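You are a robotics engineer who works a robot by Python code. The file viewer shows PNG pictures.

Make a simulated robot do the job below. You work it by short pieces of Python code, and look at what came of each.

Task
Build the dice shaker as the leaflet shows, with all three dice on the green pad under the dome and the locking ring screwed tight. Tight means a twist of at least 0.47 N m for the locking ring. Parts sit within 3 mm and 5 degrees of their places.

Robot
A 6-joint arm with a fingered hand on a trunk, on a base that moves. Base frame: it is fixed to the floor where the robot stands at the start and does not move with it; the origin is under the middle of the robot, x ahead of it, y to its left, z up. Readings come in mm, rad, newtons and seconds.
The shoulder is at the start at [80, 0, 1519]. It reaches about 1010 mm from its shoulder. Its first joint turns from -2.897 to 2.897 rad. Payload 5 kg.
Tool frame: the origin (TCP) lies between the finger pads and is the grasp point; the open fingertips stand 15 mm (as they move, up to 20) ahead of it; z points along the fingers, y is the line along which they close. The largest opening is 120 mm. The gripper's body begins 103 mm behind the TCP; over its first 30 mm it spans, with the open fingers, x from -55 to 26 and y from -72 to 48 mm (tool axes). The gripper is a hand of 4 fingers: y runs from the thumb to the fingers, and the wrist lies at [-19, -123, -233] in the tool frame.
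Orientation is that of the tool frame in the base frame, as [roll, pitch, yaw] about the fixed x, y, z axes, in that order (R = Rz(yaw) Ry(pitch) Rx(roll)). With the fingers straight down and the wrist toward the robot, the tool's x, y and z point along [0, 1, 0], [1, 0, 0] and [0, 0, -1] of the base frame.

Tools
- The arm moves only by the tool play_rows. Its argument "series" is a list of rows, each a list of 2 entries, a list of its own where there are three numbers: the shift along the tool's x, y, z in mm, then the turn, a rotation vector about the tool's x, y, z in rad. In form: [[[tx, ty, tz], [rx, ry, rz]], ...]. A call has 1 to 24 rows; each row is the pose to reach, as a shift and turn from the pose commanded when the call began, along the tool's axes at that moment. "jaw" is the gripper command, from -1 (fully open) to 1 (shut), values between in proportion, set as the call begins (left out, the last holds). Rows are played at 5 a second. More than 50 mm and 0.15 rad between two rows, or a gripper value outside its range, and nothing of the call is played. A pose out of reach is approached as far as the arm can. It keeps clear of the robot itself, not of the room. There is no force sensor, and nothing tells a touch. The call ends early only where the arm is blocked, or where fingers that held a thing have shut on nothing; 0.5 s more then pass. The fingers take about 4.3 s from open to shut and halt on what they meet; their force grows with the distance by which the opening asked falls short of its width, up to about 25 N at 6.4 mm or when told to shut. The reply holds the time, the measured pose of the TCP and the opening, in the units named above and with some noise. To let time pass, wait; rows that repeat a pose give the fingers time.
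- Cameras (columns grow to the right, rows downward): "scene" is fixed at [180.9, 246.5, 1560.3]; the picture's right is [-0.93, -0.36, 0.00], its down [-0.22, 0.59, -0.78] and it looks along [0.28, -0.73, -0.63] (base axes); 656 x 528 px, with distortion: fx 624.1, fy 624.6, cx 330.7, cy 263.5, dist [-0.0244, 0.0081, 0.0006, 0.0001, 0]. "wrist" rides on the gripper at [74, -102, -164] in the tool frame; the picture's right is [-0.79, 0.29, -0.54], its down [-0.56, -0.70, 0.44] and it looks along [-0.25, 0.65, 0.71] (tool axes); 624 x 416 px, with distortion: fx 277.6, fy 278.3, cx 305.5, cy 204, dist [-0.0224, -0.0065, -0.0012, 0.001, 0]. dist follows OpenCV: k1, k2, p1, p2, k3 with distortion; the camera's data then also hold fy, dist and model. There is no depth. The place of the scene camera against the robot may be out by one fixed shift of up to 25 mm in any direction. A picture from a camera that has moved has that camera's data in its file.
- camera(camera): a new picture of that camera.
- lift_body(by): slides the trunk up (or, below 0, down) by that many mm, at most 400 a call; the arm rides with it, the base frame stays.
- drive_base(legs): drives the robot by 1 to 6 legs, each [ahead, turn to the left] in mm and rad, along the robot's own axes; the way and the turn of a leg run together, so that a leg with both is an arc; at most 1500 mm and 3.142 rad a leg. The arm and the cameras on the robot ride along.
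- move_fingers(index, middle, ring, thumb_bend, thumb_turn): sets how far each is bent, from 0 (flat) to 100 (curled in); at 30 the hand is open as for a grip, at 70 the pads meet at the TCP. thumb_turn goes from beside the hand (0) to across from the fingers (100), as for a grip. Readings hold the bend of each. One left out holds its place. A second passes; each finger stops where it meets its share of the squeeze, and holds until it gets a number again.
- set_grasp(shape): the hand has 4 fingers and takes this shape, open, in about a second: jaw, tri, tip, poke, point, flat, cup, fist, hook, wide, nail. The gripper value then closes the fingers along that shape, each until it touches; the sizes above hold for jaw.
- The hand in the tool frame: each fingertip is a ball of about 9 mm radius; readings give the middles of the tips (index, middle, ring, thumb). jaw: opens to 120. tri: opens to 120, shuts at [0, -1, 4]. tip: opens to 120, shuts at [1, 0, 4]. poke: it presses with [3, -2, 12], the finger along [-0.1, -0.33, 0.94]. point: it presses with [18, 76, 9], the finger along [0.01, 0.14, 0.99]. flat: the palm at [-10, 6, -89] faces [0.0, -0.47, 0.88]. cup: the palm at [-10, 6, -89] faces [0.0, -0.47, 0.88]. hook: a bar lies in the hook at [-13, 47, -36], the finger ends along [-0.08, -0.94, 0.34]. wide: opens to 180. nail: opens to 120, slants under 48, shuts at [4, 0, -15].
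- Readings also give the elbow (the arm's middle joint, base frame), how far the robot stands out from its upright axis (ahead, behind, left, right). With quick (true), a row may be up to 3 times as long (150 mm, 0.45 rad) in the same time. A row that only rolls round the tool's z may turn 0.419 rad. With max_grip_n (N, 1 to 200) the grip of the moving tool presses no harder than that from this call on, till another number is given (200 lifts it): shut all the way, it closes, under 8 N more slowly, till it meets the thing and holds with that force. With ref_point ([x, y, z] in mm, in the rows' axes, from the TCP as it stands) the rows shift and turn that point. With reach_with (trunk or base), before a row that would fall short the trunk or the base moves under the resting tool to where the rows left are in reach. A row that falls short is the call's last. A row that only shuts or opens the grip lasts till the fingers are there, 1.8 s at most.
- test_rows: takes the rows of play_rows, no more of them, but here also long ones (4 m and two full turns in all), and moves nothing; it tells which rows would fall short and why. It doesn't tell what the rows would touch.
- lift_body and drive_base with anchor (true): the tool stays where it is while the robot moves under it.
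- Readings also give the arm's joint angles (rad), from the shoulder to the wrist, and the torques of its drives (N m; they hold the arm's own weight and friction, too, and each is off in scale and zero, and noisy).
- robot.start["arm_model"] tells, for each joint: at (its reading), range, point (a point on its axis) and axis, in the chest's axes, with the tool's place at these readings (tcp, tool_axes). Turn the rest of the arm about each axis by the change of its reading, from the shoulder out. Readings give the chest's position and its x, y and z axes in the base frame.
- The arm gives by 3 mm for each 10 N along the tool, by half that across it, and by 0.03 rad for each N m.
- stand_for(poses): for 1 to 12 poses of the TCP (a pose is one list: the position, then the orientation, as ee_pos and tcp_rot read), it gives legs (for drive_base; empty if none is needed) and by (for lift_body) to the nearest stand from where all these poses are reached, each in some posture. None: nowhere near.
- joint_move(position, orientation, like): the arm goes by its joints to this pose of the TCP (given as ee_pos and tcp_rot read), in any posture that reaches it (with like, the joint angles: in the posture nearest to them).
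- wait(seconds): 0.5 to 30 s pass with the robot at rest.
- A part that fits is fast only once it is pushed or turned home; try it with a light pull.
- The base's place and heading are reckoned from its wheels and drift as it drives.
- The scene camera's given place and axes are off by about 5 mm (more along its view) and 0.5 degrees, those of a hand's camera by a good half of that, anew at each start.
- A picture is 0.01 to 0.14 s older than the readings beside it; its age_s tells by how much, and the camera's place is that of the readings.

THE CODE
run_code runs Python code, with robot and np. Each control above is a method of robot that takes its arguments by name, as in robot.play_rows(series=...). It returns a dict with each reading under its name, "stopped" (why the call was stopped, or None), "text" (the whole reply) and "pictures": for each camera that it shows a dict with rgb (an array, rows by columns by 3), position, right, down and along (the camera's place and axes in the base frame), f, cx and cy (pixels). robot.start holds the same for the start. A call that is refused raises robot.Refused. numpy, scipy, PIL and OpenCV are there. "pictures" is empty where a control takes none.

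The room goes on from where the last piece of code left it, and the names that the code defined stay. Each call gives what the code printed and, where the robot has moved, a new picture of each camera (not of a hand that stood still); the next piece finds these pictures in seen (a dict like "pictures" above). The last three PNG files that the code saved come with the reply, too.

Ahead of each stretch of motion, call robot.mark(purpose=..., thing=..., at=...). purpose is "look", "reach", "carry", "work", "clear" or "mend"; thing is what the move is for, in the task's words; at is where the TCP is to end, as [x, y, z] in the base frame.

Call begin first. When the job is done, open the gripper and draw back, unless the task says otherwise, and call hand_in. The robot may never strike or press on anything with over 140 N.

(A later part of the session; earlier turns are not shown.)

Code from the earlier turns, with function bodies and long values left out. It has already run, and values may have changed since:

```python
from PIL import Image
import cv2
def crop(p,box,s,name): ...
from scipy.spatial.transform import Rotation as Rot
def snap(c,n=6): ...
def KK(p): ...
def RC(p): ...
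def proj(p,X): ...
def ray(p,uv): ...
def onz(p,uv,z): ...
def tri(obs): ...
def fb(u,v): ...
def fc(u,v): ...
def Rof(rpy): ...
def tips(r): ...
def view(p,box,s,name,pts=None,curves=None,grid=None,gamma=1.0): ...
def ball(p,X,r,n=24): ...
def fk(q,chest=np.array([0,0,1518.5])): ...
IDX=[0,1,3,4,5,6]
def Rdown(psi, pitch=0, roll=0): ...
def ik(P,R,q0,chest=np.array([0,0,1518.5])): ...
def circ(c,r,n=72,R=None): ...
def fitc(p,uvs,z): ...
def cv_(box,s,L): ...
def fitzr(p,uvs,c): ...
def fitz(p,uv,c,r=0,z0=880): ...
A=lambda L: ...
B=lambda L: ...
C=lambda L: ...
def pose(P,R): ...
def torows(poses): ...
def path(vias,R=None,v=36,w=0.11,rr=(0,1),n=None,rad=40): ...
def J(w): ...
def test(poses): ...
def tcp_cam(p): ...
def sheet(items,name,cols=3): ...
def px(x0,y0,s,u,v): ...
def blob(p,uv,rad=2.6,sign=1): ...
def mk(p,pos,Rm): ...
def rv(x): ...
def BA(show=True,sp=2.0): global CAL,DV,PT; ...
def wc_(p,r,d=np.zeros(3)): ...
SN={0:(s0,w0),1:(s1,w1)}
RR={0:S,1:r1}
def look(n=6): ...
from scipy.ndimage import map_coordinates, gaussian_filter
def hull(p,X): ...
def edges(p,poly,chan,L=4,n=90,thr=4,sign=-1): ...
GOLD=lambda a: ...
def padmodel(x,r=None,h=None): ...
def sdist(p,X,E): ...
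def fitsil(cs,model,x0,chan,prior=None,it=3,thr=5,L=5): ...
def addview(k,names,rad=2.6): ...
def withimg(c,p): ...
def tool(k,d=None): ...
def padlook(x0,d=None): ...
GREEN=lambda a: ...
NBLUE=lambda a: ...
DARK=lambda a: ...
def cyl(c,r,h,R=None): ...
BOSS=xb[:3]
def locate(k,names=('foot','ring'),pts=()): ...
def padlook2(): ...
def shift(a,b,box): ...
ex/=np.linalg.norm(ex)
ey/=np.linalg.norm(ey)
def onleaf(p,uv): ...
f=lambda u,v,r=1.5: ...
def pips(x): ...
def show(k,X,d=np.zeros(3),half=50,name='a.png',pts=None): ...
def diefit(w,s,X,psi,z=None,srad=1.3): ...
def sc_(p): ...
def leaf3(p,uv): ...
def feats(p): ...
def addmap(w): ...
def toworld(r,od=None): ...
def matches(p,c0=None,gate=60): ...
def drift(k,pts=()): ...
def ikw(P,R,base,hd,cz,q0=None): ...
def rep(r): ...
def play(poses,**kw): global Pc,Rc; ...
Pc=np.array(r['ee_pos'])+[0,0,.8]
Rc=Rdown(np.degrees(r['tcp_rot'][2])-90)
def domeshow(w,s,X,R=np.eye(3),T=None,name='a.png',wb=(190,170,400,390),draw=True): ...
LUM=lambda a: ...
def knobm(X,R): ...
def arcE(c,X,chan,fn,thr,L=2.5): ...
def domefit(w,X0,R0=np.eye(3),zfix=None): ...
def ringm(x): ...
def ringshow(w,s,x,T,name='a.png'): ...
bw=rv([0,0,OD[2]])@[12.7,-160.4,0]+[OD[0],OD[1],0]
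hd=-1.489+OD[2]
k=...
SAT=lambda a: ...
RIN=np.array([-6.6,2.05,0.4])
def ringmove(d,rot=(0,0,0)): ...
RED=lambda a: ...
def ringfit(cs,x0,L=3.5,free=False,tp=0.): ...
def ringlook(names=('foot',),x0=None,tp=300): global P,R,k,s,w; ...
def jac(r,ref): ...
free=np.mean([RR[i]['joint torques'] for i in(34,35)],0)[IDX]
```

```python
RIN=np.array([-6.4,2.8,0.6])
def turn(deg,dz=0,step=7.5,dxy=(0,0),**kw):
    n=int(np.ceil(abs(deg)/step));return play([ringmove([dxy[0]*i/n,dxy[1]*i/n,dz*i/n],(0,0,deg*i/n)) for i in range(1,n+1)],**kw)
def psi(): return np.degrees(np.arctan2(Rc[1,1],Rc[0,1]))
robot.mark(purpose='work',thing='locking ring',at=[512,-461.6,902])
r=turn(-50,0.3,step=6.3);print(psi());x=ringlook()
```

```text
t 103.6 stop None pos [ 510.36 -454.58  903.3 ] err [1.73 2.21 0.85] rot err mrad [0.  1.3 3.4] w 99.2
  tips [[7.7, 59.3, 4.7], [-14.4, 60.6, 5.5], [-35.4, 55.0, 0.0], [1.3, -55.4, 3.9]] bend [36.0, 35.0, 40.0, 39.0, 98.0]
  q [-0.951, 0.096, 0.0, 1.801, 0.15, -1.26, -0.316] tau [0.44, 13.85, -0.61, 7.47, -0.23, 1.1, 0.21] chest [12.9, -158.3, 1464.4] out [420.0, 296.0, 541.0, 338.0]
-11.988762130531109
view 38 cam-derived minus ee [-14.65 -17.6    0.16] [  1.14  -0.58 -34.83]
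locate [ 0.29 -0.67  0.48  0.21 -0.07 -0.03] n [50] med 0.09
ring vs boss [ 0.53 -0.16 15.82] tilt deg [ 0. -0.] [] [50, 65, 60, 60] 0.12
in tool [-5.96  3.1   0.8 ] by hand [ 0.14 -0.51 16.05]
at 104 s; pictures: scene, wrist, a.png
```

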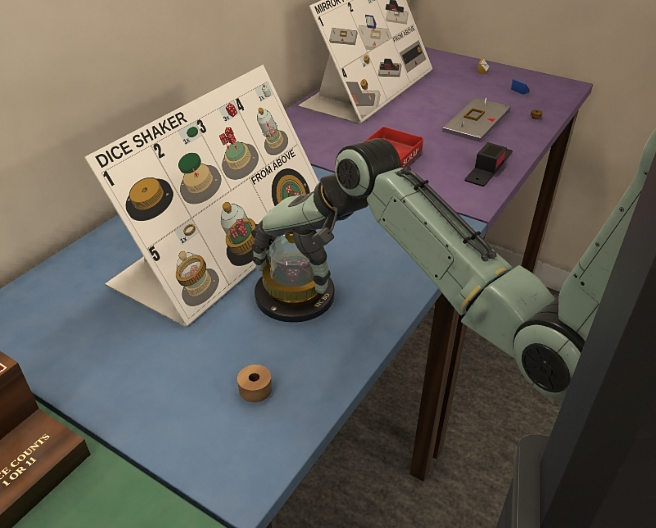

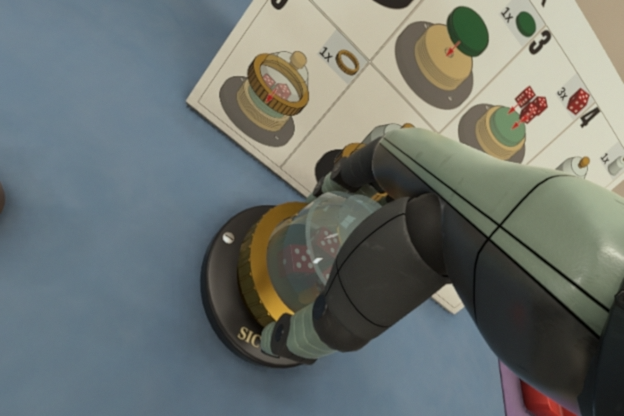

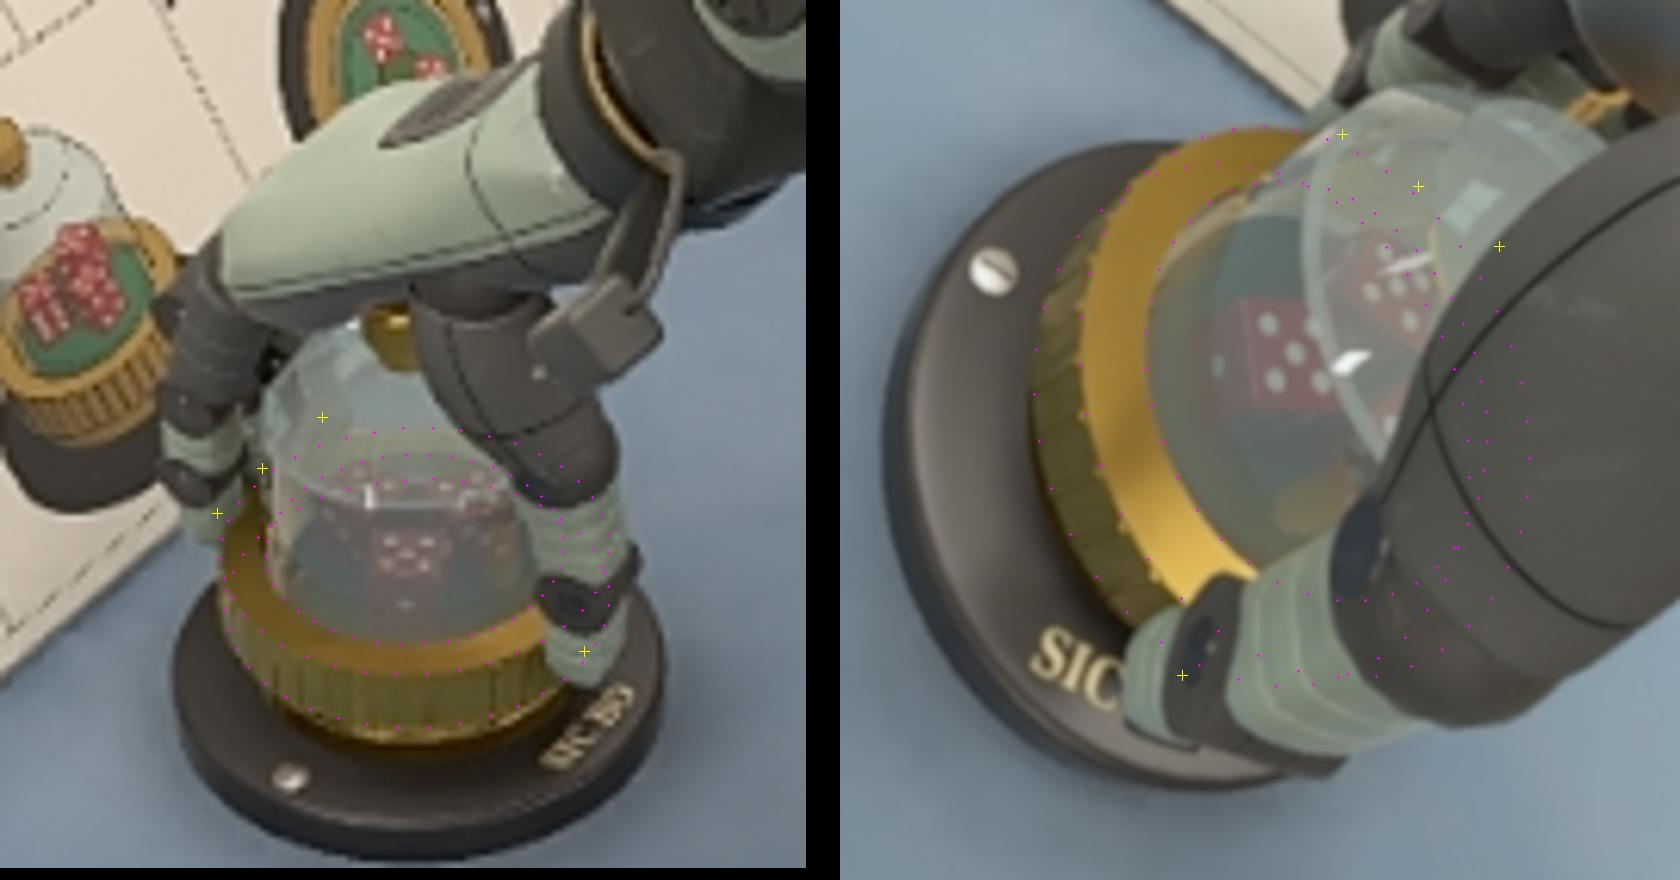

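```python
pp=[ringmove([0,0,0],(0,0,-a)) for a in (60,90,103)];print([ikw(P_,R_,bw,hd,1464.5) for P_,R_ in pp])
r=turn(-103,-.3,step=7.5);print(psi());x=ringlook()
```

```text
[(array([-1.22,  0.2 ,  0.  ,  1.67, -0.57, -1.53,  0.93]), np.float64(1.0142384573585404e-12)), (array([-1.26,  0.35,  0.  ,  1.44, -0.68, -1.8 ,  1.41]), np.float64(3.249253939614557e-13)), (array([-1.25,  0.43,  0.  ,  1.33, -0.66, -1.9 ,  1.62]), np.float64(4.4815370377544404e-13))]
t 106.7 stop None pos [ 519.08 -462.86  903.1 ] err [2.04 0.96 0.95] rot err mrad [ 0.9 -5.7  1. ] w 96.4
  tips [[7.7, 57.8, 5.4], [-15.3, 60.7, 6.0], [-35.0, 54.1, -0.7], [1.4, -56.0, 3.4]] bend [37.0, 36.0, 40.0, 41.0, 98.0]
  q [-1.258, 0.435, 0.0, 1.319, -0.661, -1.895, 1.62] tau [1.22, 21.21, -0.52, 6.3, -1.6, -0.16, 0.31] chest [13.7, -160.2, 1464.8] out [435.0, 296.0, 616.0, 338.0]
-114.98876213053113
view 39 cam-derived minus ee [-15.29 -22.64   0.35] [  0.03   2.8  -36.21]
locate [-1.34 -0.17 -0.76 -0.3  -0.02  0.01] n [46] med 0.1
ring vs boss [-0.46 -0.32 15.27] tilt deg [-0.01 -0.  ] [] [61, 64, 69, 57] 0.16
in tool [-6.15  1.63 -0.11] by hand [-1.21 -1.27 14.58]
at 107 s; pictures: scene, wrist, a.png
```

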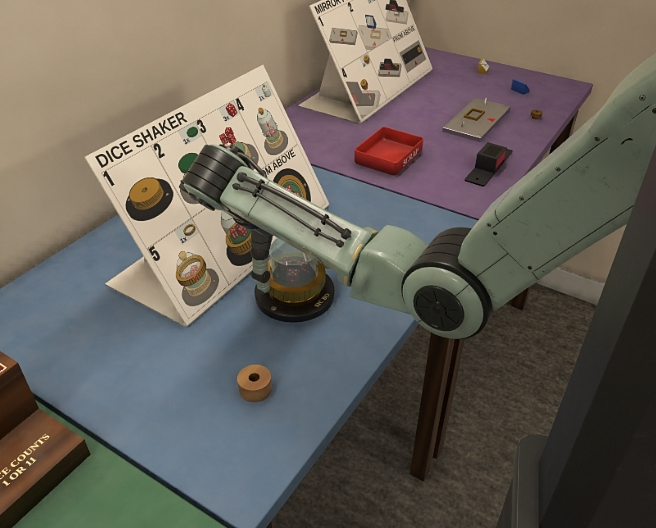

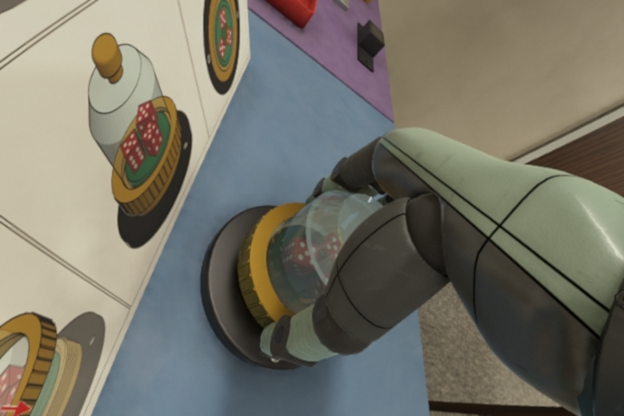

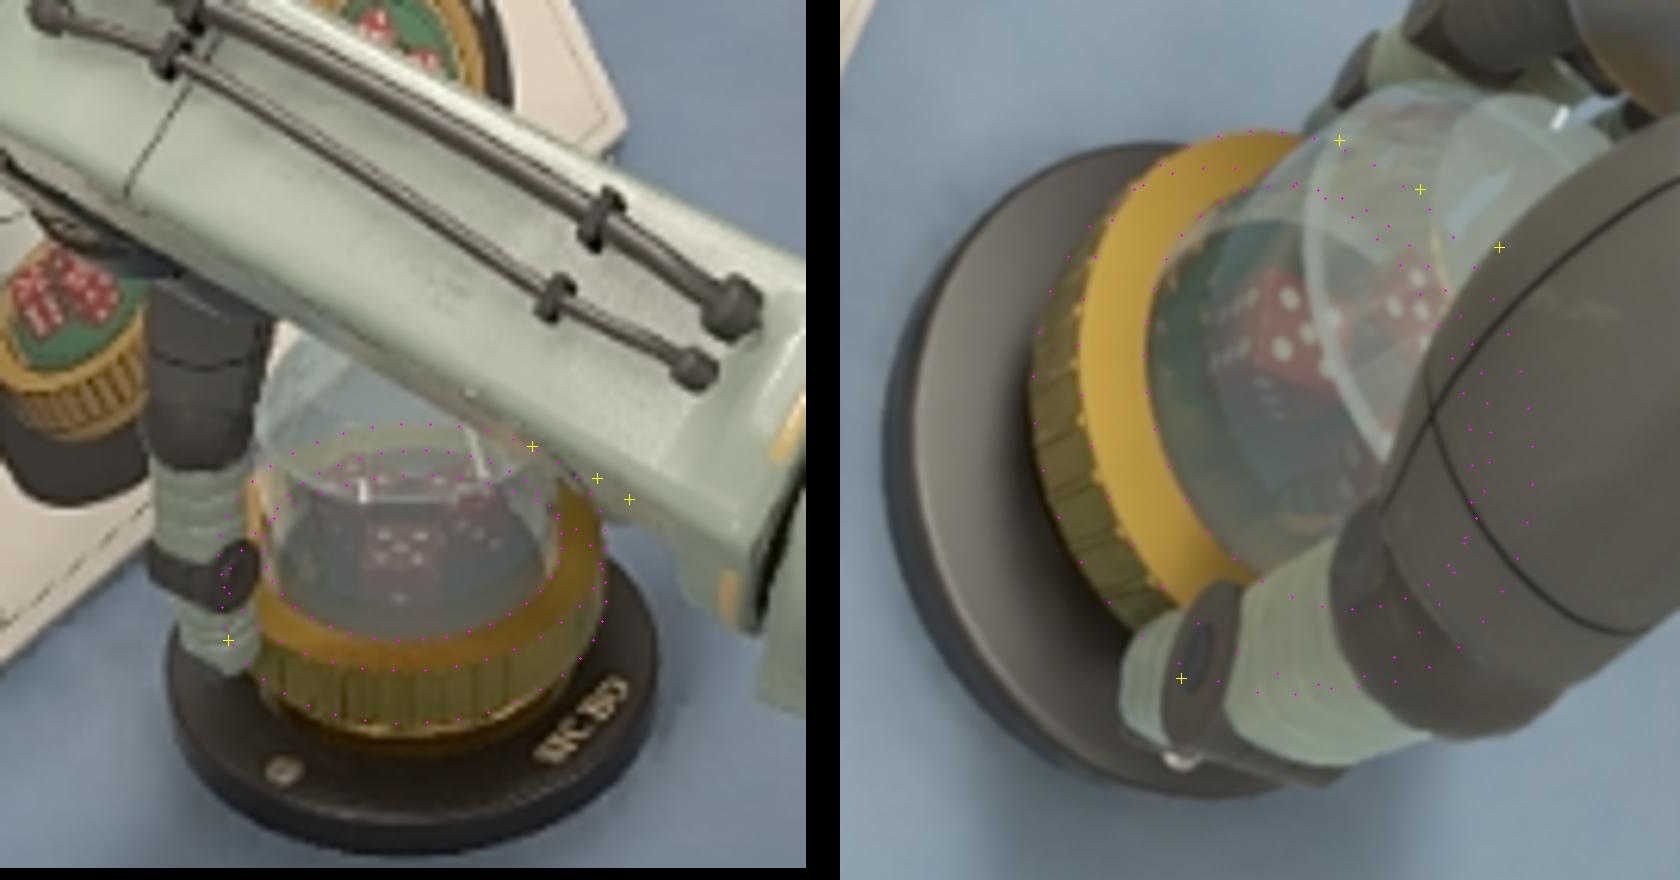

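```python
def ringz(k,a0=100,a1=135):
    s=sc_(SN[k][0]);zs=np.arange(-16,36,.1);A_=np.radians(np.arange(a0,a1,1.));g=RED(s['f32']);pr=[]
    for z in zs:
        uv=proj(s,BOSS+np.c_[51.3*np.cos(A_),51.3*np.sin(A_),z+0*A_]);pr.append(map_coordinates(g,[uv[:,1],uv[:,0]],order=1).mean())
    pr=np.array(pr);gr=np.gradient(gaussian_filter(pr,5))
    i=np.argmax(np.where(zs>0,gr,0));m=np.abs(zs-zs[i])<2.5;z1=(zs*gr*m).sum()/(gr*m).sum()
    i=np.argmin(np.where(zs>z1,gr,0));m=np.abs(zs-zs[i])<2.5;z2=(zs*gr*m).sum()/(gr*m).sum()
    return round(float(z1),2),round(float(z2),2)
print([(kk,ringz(kk)) for kk in range(35,40)])
w22=locate(22,('foot',))[0]
a=np.arange(110,400,.25);b=np.arange(140,0,-.25);AA,BB=np.meshgrid(a,b)
uv=proj(w22,PT['leafBL']+AA.reshape(-1,1)*ex+BB.reshape(-1,1)*ey-100*ex).reshape(len(b),len(a),2).astype(np.float32)
Image.fromarray(cv2.remap(w22['rgb'],uv[...,0],uv[...,1],cv2.INTER_CUBIC)).save('a.png')
sheet([(SN[kk][0],(255,265,335,325),7,dict(gamma=.6)) for kk in(37,38,39)],'b.png',3)
```

```text
[(35, (21.57, 31.96)), (36, (16.35, 26.83)), (37, (16.34, 26.76)), (38, (15.9, 26.53)), (39, (15.18, 25.46))]
locate [ 0.15  0.18 -0.27  0.02  0.05 -0.02] n [80] med 0.07
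at 107 s; pictures: a.png, b.png
```

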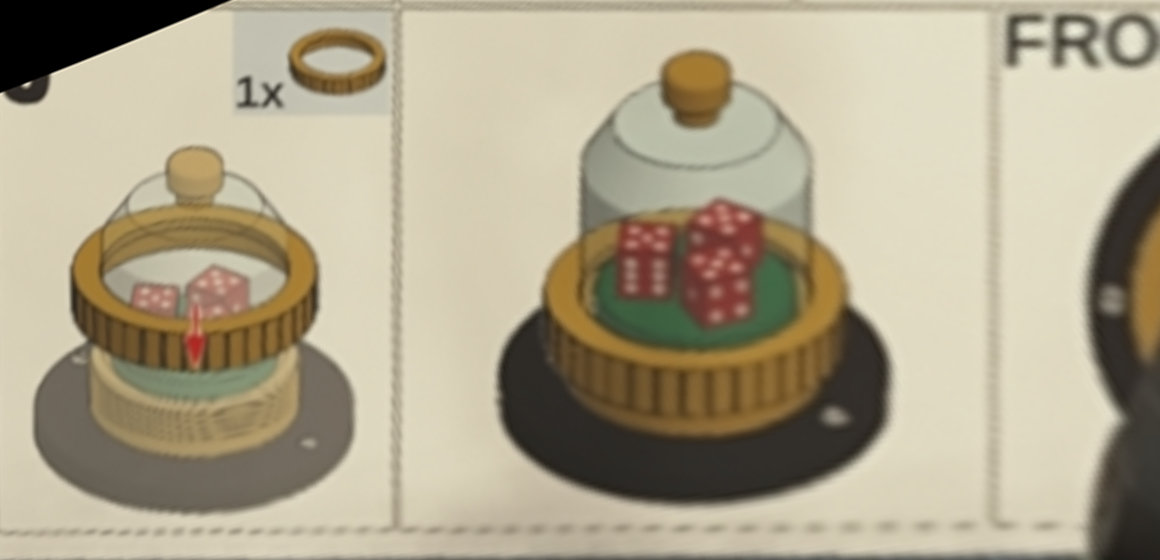

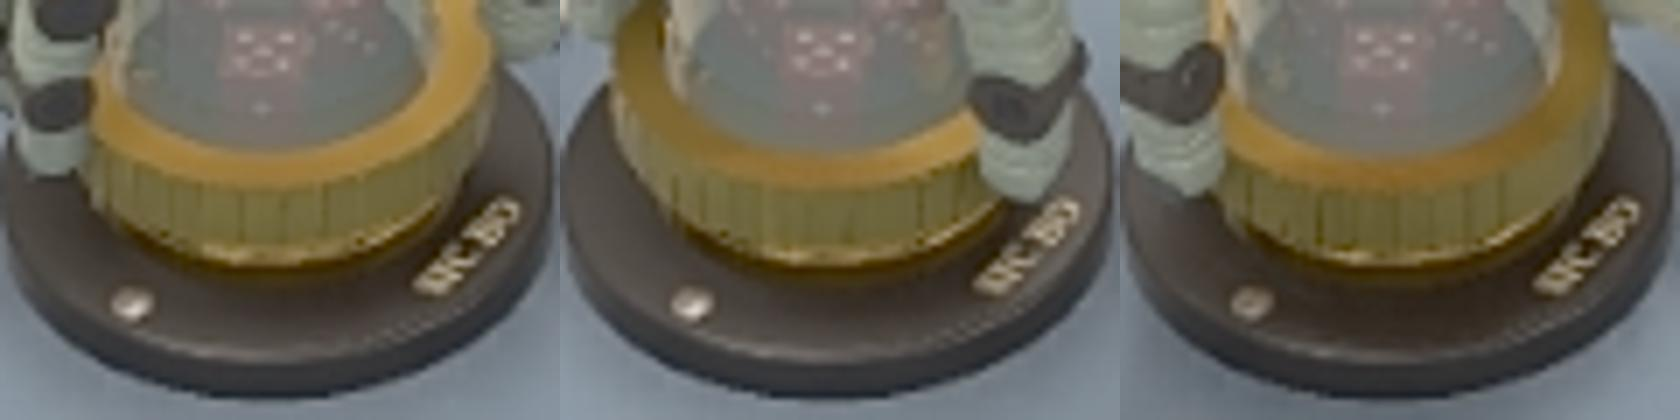

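```python
Cc=(Pc+Rc@RIN)[:2];print(Cc-BOSS[:2]);RIN=np.array([-6.4,2.,0.])
def spose(ps,h,roll=6):
    Rn=Rdown(ps,roll=roll);return np.r_[Cc,BOSS[2]+h+2.4]-Rn@RIN,Rn
for ps in(80,72,65,-110,-118,-125):print(ps,ikw(*spose(ps,14),bw,hd,1464.5))
def windback(p0,p1,h0,h1,roll0=6,roll1=6):
    robot.mark(purpose='reach',thing='locking ring',at=[float(v) for v in spose(p1,h1)[0]])
    n=int(np.ceil(abs(p1-p0)/8.3));return play([spose(p0+(p1-p0)*i/n,h0+(h1-h0)*i/n,roll0+(roll1-roll0)*i/n) for i in range(1,n+1)])
r=play([(Pc+[0,0,1.5],Rc),(Pc+[0,0,3],Rc),(Pc+[0,0,3.5],Rc)],jaw=-1)
if r['grip_width']>108 and ikw(*spose(70,15),bw,hd,1464.5)[0][5]>-1.97:
    r=windback(-115,70,15.7,15.2,-2.9,6)
    x=ringlook(x0=BOSS+[0,0,15.2]);print(ringz(k))
```

```text
[-1.91 -2.06]
80 (array([-0.83,  0.63,  0.  ,  0.99,  0.58, -1.95, -1.85]), np.float64(3.126601488863775e-13))
72 (array([-0.81,  0.58,  0.  ,  1.08,  0.62, -1.91, -1.72]), np.float64(6.30254865482664e-13))
65 (array([-0.8 ,  0.54,  0.  ,  1.15,  0.64, -1.87, -1.61]), np.float64(8.095393085914499e-11))
-110 (array([-1.26,  0.31,  0.  ,  1.51, -0.67, -1.78,  1.61]), np.float64(4.909226872732068e-13))
-118 (array([-1.26,  0.35,  0.  ,  1.44, -0.67, -1.85,  1.73]), np.float64(2.608560945698253e-13))
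-125 (array([-1.26,  0.4 ,  0.  ,  1.38, -0.67, -1.9 ,  1.84]), np.float64(9.355325789648126e-13))
t 107.7 stop None pos [ 518.3  -463.59  902.5 ] err [ 1.26  0.23 -3.15] rot err mrad [ 2.2 -3.   1. ] w 111.8
  tips [[7.3, 64.4, 4.8], [-13.7, 67.2, 4.7], [-34.9, 62.9, 1.9], [-0.9, -65.2, 2.7]] bend [33.0, 31.0, 34.0, 34.0, 98.0]
  q [-1.258, 0.431, 0.0, 1.326, -0.661, -1.901, 1.614] tau [-0.04, 23.09, -0.71, 7.94, -1.4, 0.1, 0.17] chest [13.2, -159.3, 1464.0] out [436.0, 296.0, 614.0, 338.0]
t 112.8 stop None pos [ 505.67 -463.07  904.3 ] err [ 2.3   0.28 -1.44] rot err mrad [-2.4 -2.  -2.9] w 114.2
  tips [[7.7, 67.9, 4.4], [-14.9, 68.4, 4.9], [-34.8, 68.9, 0.2], [0.1, -70.4, 2.2]] bend [30.0, 30.0, 30.0, 34.0, 97.0]
  q [-0.817, 0.567, 0.0, 1.096, 0.623, -1.897, -1.689] tau [-0.06, 25.54, -0.57, 7.57, 0.97, -0.37, 0.27] chest [13.9, -159.1, 1465.1] out [553.0, 296.0, 534.0, 338.0]
view 40 cam-derived minus ee [-19.4  -16.03   1.37] [ -0.68  -0.31 -35.63]
locate [-0.78  2.23 -0.2   0.25  0.19  0.07] n [33] med 0.08
ring vs boss [ 0.06  0.38 15.57] tilt deg [ 0. -0.] [] [89, 63, 50, 48] 0.15
in tool [-6.88  2.1   0.35] by hand [-0.39  0.43 15.97]
(15.13, 25.74)
at 113 s; pictures: scene, wrist, a.png
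```

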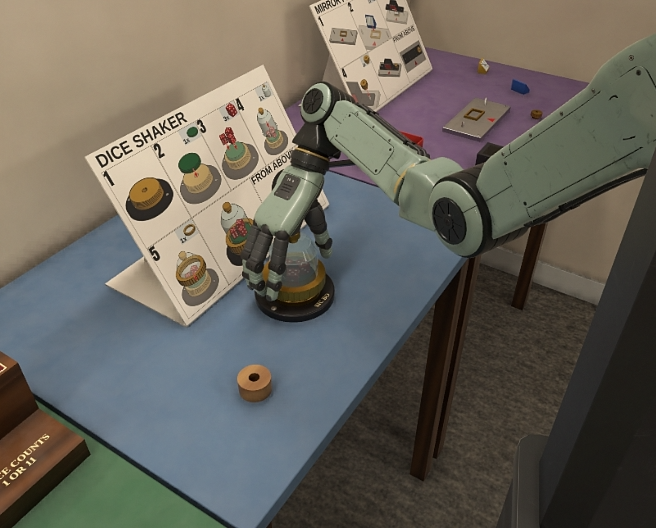

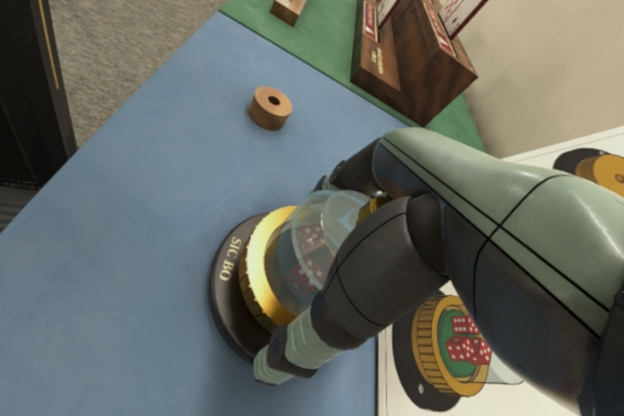

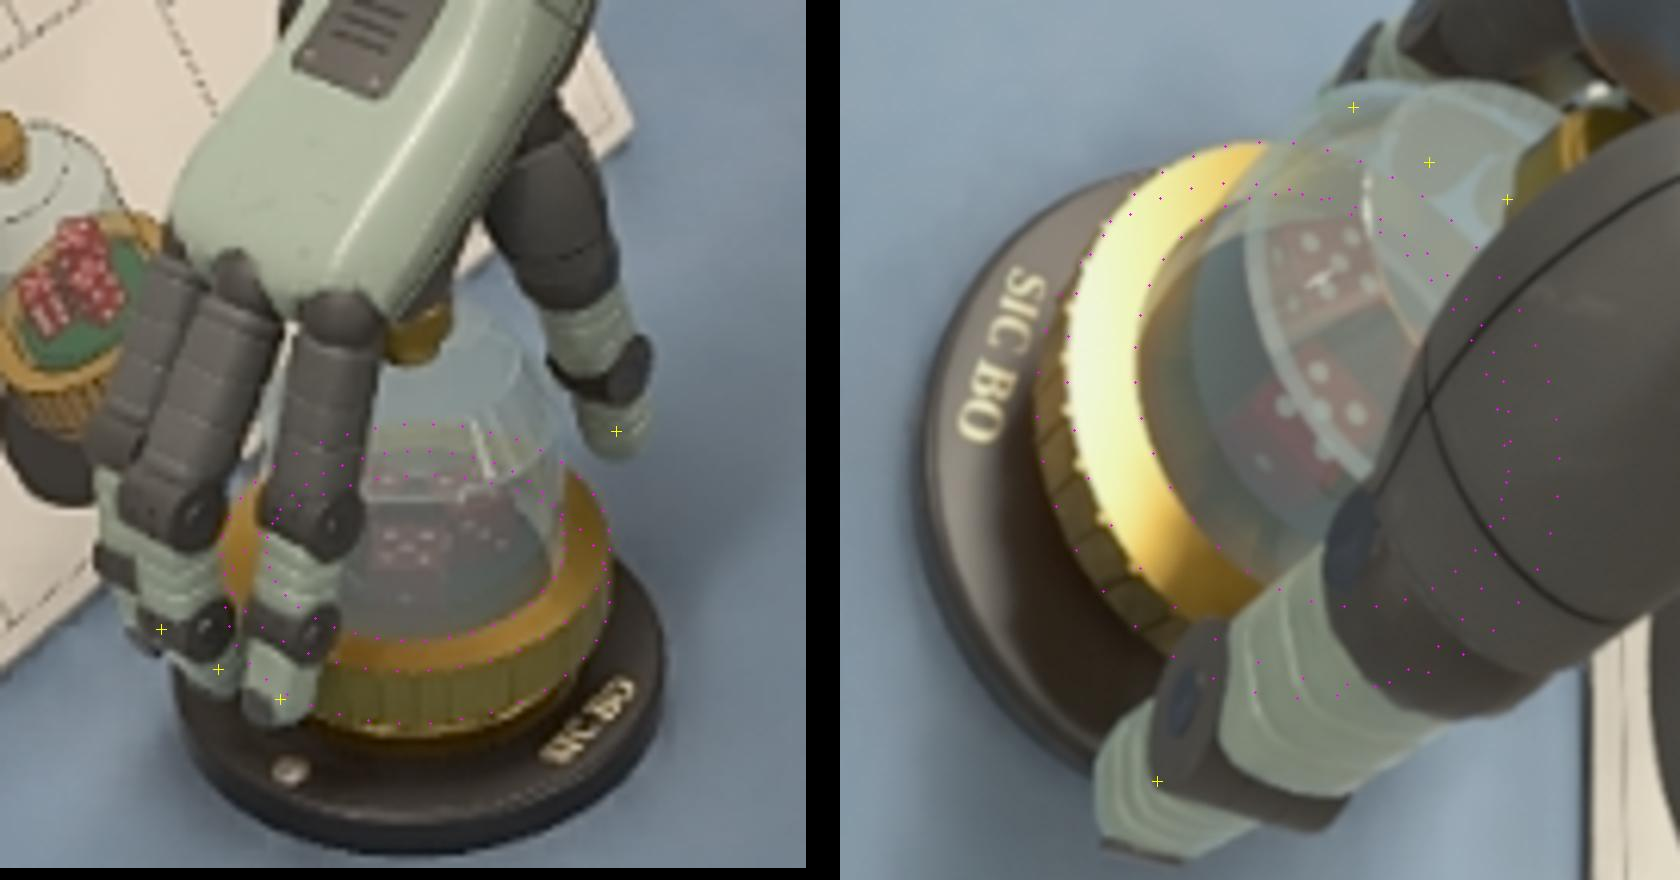

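```python
def stroke(p0,p1,h0,h1,roll=6,step=8.):
    n=int(np.ceil(abs(p1-p0)/step));return play([spose(p0+(p1-p0)*i/n,h0+(h1-h0)*i/n,roll) for i in range(1,n+1)])
robot.mark(purpose='work',thing='locking ring',at=[float(v) for v in spose(-122,13.5)[0]])
r=play([spose(70,14.8)],jaw=J(70),max_grip_n=14)
k=look();ka=k
r=stroke(70,-122,14.8,13.6)
x=ringlook(x0=BOSS+[0,0,13.6]);print(ringz(k))
sheet([(SN[kk][1],(235,170,415,350),4.5,dict(gamma=.6)) for kk in(ka,k)],'b.png',2)
```

```text
t 114.1 stop None pos [ 505.13 -461.89  902.5 ] err [ 1.76  1.46 -2.84] rot err mrad [-2.4 -2.  -2.9] w 97.2
  tips [[8.3, 58.0, 4.3], [-13.8, 61.6, 5.3], [-34.4, 55.4, -0.6], [0.7, -55.4, 4.8]] bend [37.0, 36.0, 39.0, 39.0, 98.0]
  q [-0.819, 0.569, 0.0, 1.089, 0.621, -1.892, -1.693] tau [-0.75, 25.96, -0.48, 7.97, 1.14, 0.01, 0.23] chest [12.6, -160.0, 1464.7] out [553.0, 296.0, 533.0, 338.0]
view 41 cam-derived minus ee [-20.06 -17.6    2.57] [  0.39  -0.5  -36.46]
t 119.3 stop None pos [ 518.54 -464.68  902.  ] err [ 2.05  0.65 -2.14] rot err mrad [-4.9 -9.   3.1] w 99.1
  tips [[7.9, 57.3, 5.6], [-13.7, 59.9, 5.2], [-34.7, 54.1, -0.7], [-0.1, -56.9, 3.8]] bend [37.0, 36.0, 40.0, 38.0, 99.0]
  q [-1.271, 0.379, 0.0, 1.396, -0.668, -1.866, 1.808] tau [1.31, 20.8, -0.64, 7.09, -1.88, -0.72, 0.18] chest [13.4, -158.9, 1464.8] out [427.0, 296.0, 598.0, 338.0]
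view 42 cam-derived minus ee [-15.24 -20.98   1.81] [  1.33   1.86 -36.65]
locate [-0.75  0.12 -0.39 -0.05 -0.2  -0.02] n [46] med 0.13
ring vs boss [-0.63 -0.54 13.31] tilt deg [-0.01 -0.  ] [] [57, 61, 61, 55] 0.17
in tool [-6.83  1.36  0.04] by hand [-0.61 -1.31 13.4 ]
(13.47, 23.71)
at 119 s; pictures: scene, wrist, a.png, b.png
```

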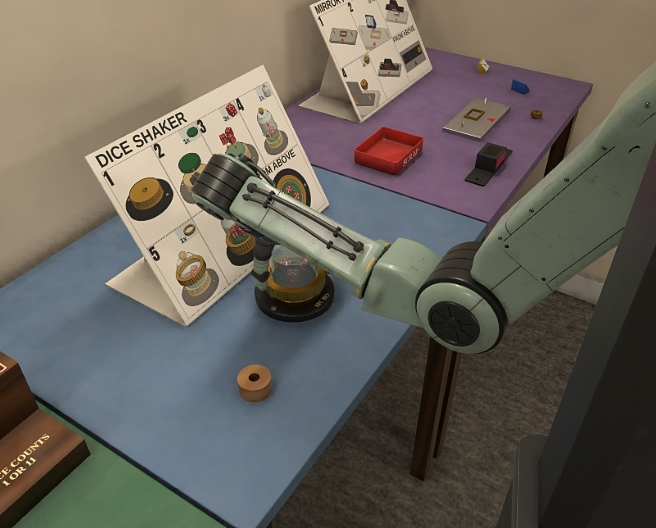

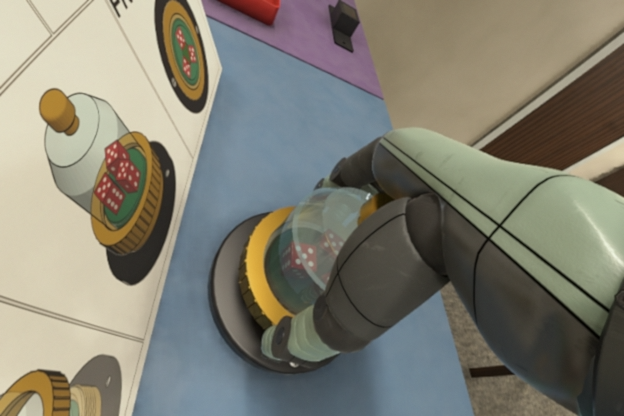

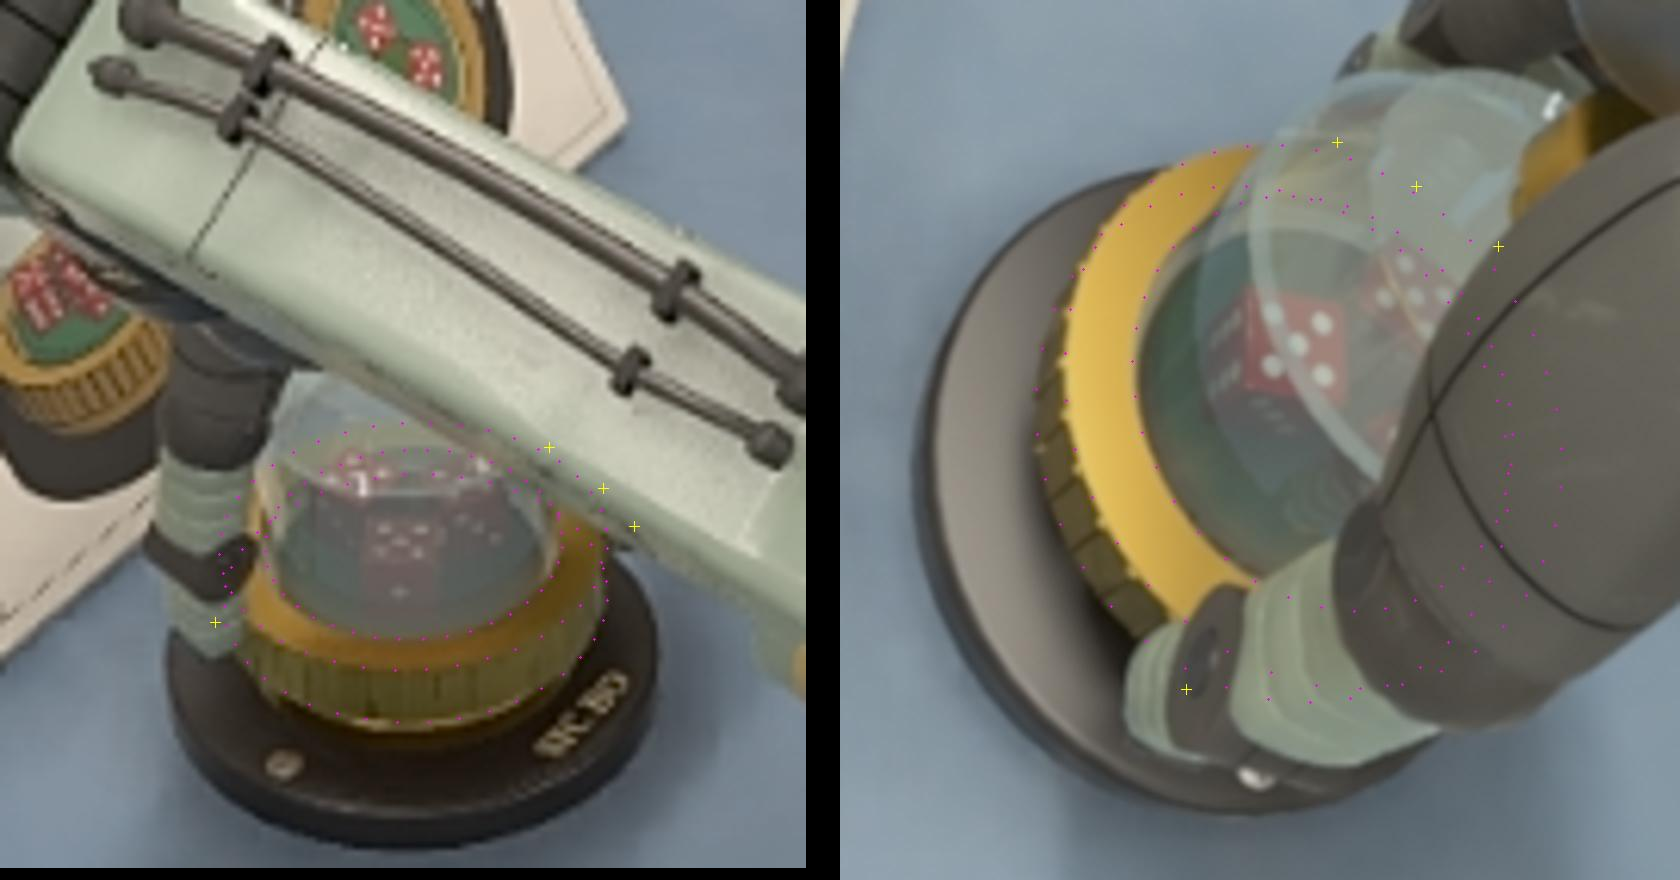

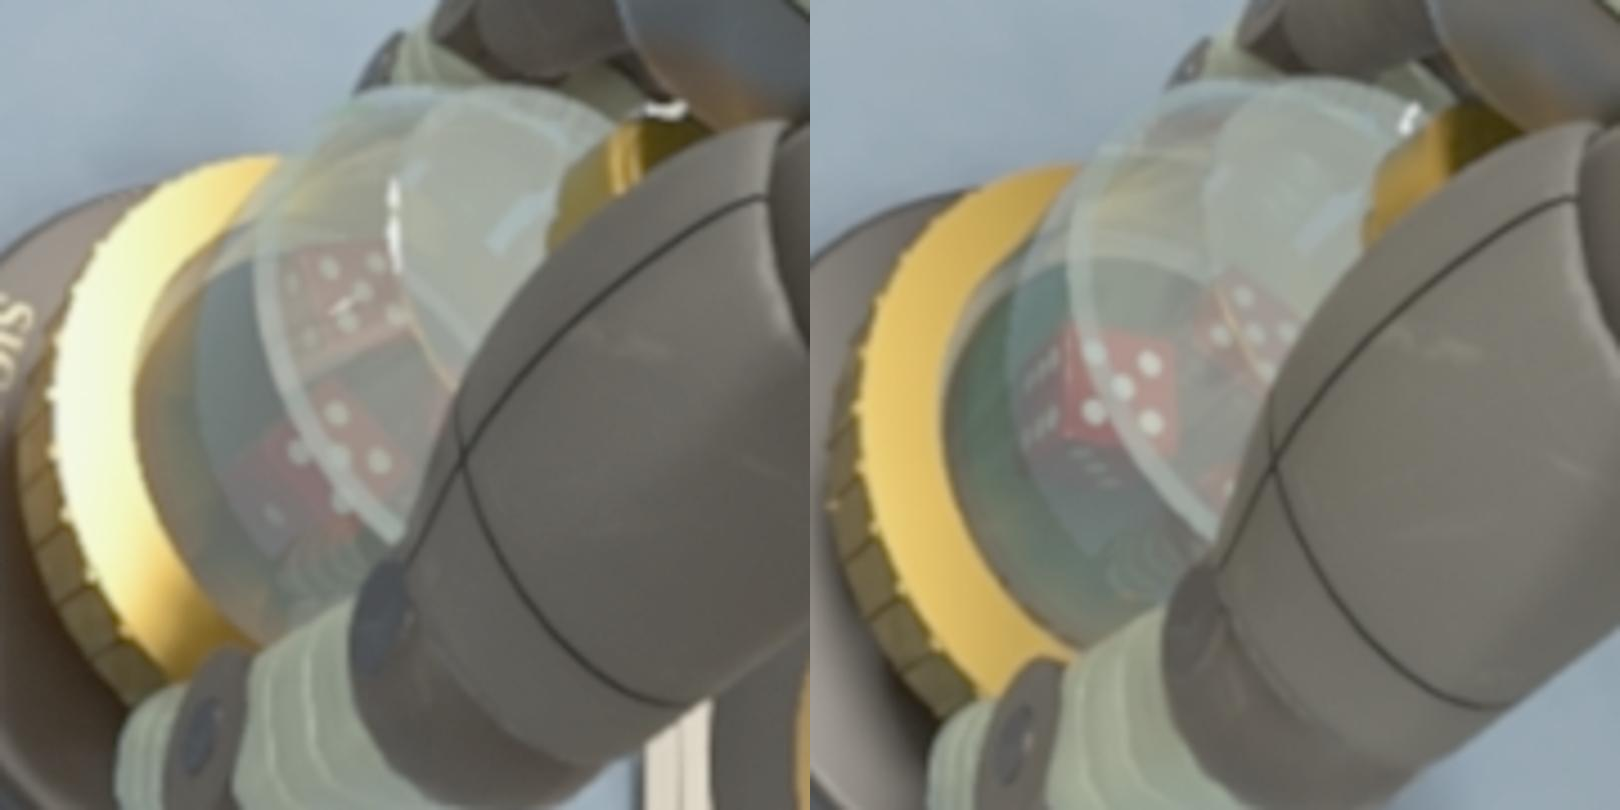

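```python
RIN=np.array([-6.4,1.,0.])
for ps in(65,58,50,-125,-135,-142):print(ps,ikw(*spose(ps,13,18),bw,hd,1464.5))
robot.mark(purpose='clear',thing='locking ring',at=[float(v) for v in Pc])
r=play([(Pc+[0,0,.5],Rc),(Pc+[0,0,1],Rc),(Pc+[0,0,1.3],Rc)],jaw=-1)
if r['grip_width']>108 and ikw(*spose(56,13.5,18),bw,hd,1464.5)[0][5]>-1.97:
    r=windback(-122,56,15,13.2,6,18)
    x=ringlook(x0=BOSS+[0,0,13.5]);print(ringz(k))
```

```text
65 (array([-0.82,  0.7 ,  0.  ,  0.81,  0.61, -1.89, -1.58]), np.float64(8.764126602003341e-13))
58 (array([-0.8 ,  0.65,  0.  ,  0.91,  0.65, -1.87, -1.46]), np.float64(2.0489357023721802e-13))
50 (array([-0.78,  0.59,  0.  ,  1.02,  0.68, -1.83, -1.34]), np.float64(2.7548813693820745e-13))
-125 (array([-1.3 ,  0.28,  0.  ,  1.51, -0.73, -1.78,  1.97]), np.float64(5.714623045934825e-11))
-135 (array([-1.3 ,  0.35,  0.  ,  1.41, -0.72, -1.87,  2.13]), np.float64(4.724099232165652e-13))
-142 (array([-1.3 ,  0.4 ,  0.  ,  1.34, -0.71, -1.93,  2.24]), np.float64(5.270979588207209e-13))
t 121.5 stop None pos [ 518.7  -463.58  902.6 ] err [ 2.21  1.75 -2.84] rot err mrad [-2.3 -4.8 -5.9] w 113.7
  tips [[8.4, 67.1, 4.8], [-14.1, 68.6, 4.1], [-35.9, 69.0, 0.0], [0.3, -71.1, 1.9]] bend [31.0, 30.0, 30.0, 33.0, 97.0]
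  q [-1.269, 0.382, 0.0, 1.393, -0.668, -1.873, 1.81] tau [0.04, 22.34, -0.61, 7.58, -1.41, 0.08, 0.2] chest [13.5, -159.4, 1464.9] out [432.0, 296.0, 597.0, 338.0]
t 126.6 stop None pos [ 505.32 -458.98  901.5 ] err [ 0.89  2.1  -3.55] rot err mrad [ 2.5 -0.7  0.5] w 113.1
  tips [[7.7, 69.1, 3.8], [-14.1, 68.6, 4.1], [-35.9, 69.0, 0.0], [0.3, -71.1, 1.9]] bend [30.0, 30.0, 30.0, 33.0, 97.0]
  q [-0.798, 0.639, 0.0, 0.92, 0.658, -1.852, -1.44] tau [0.12, 26.08, -0.72, 7.54, 1.16, -0.47, 0.22] chest [12.9, -160.5, 1465.3] out [576.0, 296.0, 550.0, 338.0]
view 43 cam-derived minus ee [-18.99 -18.58   2.22] [ -0.53  -2.28 -39.73]
locate [-0.09 -0.66  1.59 -0.07 -0.04  0.05] n [25] med 0.13
ring vs boss [-0.08  0.36 13.96] tilt deg [0. 0.] [] [78, 52, 67, 28] 0.12
in tool [-6.59  2.38 -0.4 ] by hand [-1.1  -0.61 13.64]
(13.42, 24.01)
at 128 s; pictures: scene, wrist, a.png
```

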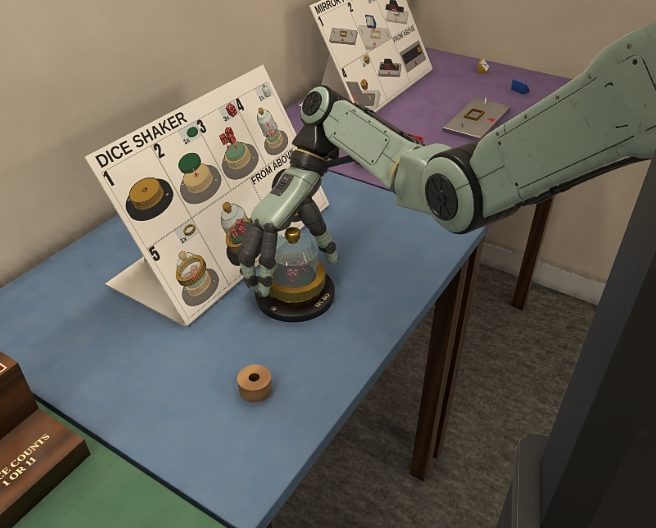

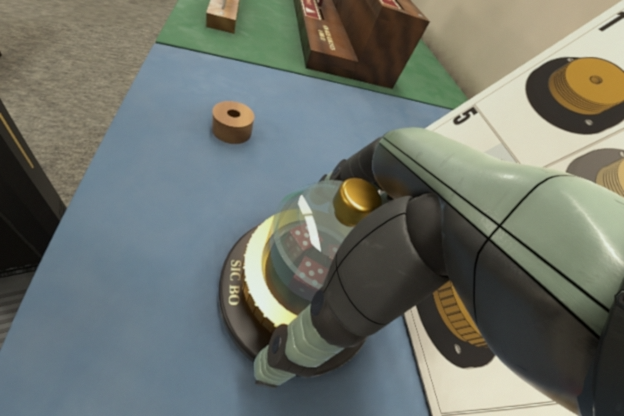

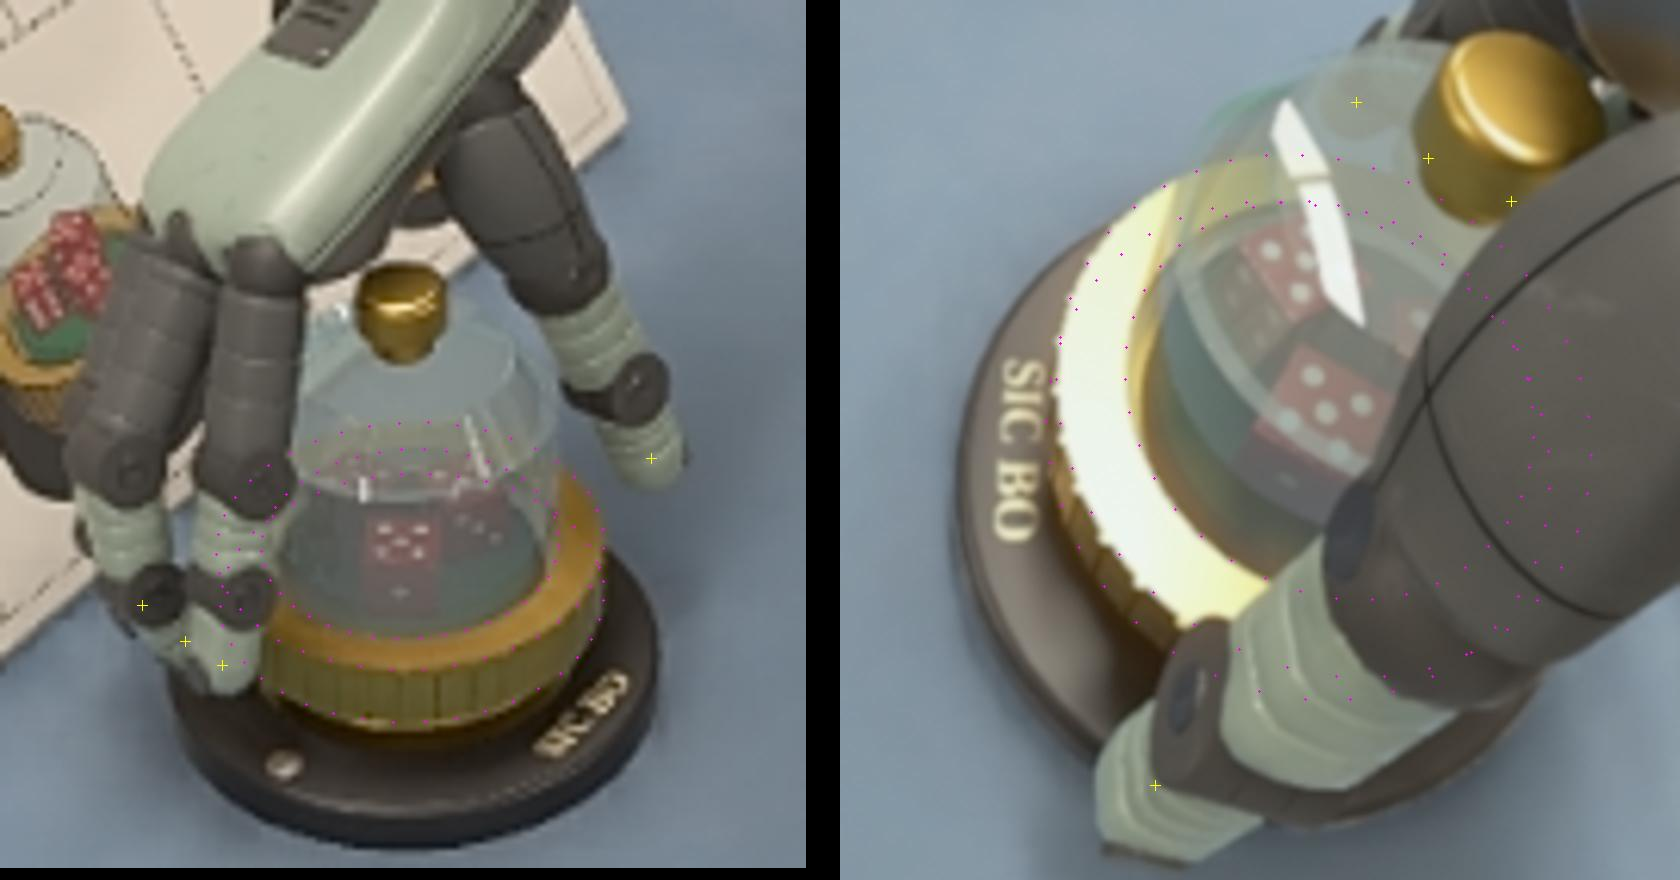

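```python
def twist(r): return (r['joint torques'][6]-.22)/.76,Rot.from_matrix(Rof(r['tcp_rot'])@Rc.T).as_rotvec()[2]/.03
def screw(p0,p1,h0,nseg):
    ps=np.linspace(p0,p1,nseg+1);hs=h0+(ps-p0)/360*3.05
    for i in range(nseg):
        r=stroke(ps[i],ps[i+1],hs[i],hs[i+1],18);t=twist(r);print('psi',ps[i+1],'h',hs[i+1].round(2),'twist',np.round(t,2))
        if t[0]>.3 or t[1]>.5 or r['stopped']:return ps[i+1],hs[i+1],True
    return ps[-1],hs[-1],False
robot.mark(purpose='work',thing='locking ring',at=[float(v) for v in spose(-136,10.5,18)[0]])
r=play([spose(56,12,18)],jaw=J(70),max_grip_n=14)
k=look();ka=k
PS,HH,hit=screw(56,-136,12,2)
x=ringlook(x0=BOSS+[0,0,12]);print(ringz(k))
sheet([(SN[kk][1],(235,170,415,350),4.5,dict(gamma=.6)) for kk in(ka,k)],'b.png',2)
```

```text
t 128.8 stop None pos [ 505.61 -458.67  901.  ] err [ 1.18  2.41 -2.85] rot err mrad [ 2.7 -2.  -1.8] w 99.2
  tips [[8.3, 68.3, 4.0], [-14.1, 60.7, 3.9], [-36.4, 59.2, -0.2], [-0.3, -56.9, 3.3]] bend [30.0, 36.0, 37.0, 42.0, 98.0]
  q [-0.798, 0.637, 0.0, 0.92, 0.658, -1.848, -1.438] tau [0.68, 26.57, -0.44, 6.97, 0.87, -0.39, 0.14] chest [13.3, -160.3, 1464.8] out [575.0, 296.0, 550.0, 338.0]
view 44 cam-derived minus ee [-18.43 -18.46   2.3 ] [  0.24  -1.01 -39.25]
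t 131.6 stop None pos [ 515.05 -456.81  902.4 ] err [ 1.87  1.54 -0.64] rot err mrad [ 2.5 -1.4 -1. ] w 99.2
  tips [[7.7, 63.1, 6.3], [-13.9, 59.4, 4.1], [-36.4, 57.8, -0.9], [0.2, -55.7, 3.5]] bend [33.0, 36.0, 38.0, 40.0, 99.0]
  q [-0.897, 0.047, 0.0, 1.805, 0.178, -1.166, 0.236] tau [0.87, 14.24, -0.59, 8.6, -0.47, 1.16, 0.18] chest [12.6, -157.7, 1463.3] out [453.0, 296.0, 525.0, 338.0]
psi -40.0 h 11.19 twist [-0.05 -0.03]
t 134.3 stop None pos [ 516.02 -464.18  900.3 ] err [ 1.04  3.16 -1.92] rot err mrad [-8.1 -7.2 -2.8] w 102.0
  tips [[7.7, 63.1, 6.3], [-13.9, 58.6, 5.2], [-36.4, 57.8, -0.9], [-1.5, -56.5, 4.1]] bend [33.0, 36.0, 38.0, 39.0, 99.0]
  q [-1.311, 0.358, 0.0, 1.384, -0.723, -1.869, 2.166] tau [1.94, 18.98, -0.64, 6.39, -1.93, -0.6, 0.34] chest [13.1, -160.1, 1464.9] out [422.0, 296.0, 581.0, 338.0]
psi -136.0 h 10.37 twist [ 0.16 -0.09]
view 45 cam-derived minus ee [-14.37 -24.34   2.71] [ -1.32   1.38 -37.88]
locate [ 0.11 -1.57  0.83  0.04 -0.2   0.01] n [38] med 0.13
ring vs boss [-0.11 -0.15 12.13] tilt deg [-0.01  0.  ] [] [70, 52, 68, 44] 0.18
in tool [-6.04  0.32 -0.42] by hand [-0.74 -0.47 11.61]
(12.11, 22.4)
at 134 s; pictures: scene, wrist, a.png, b.png
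```

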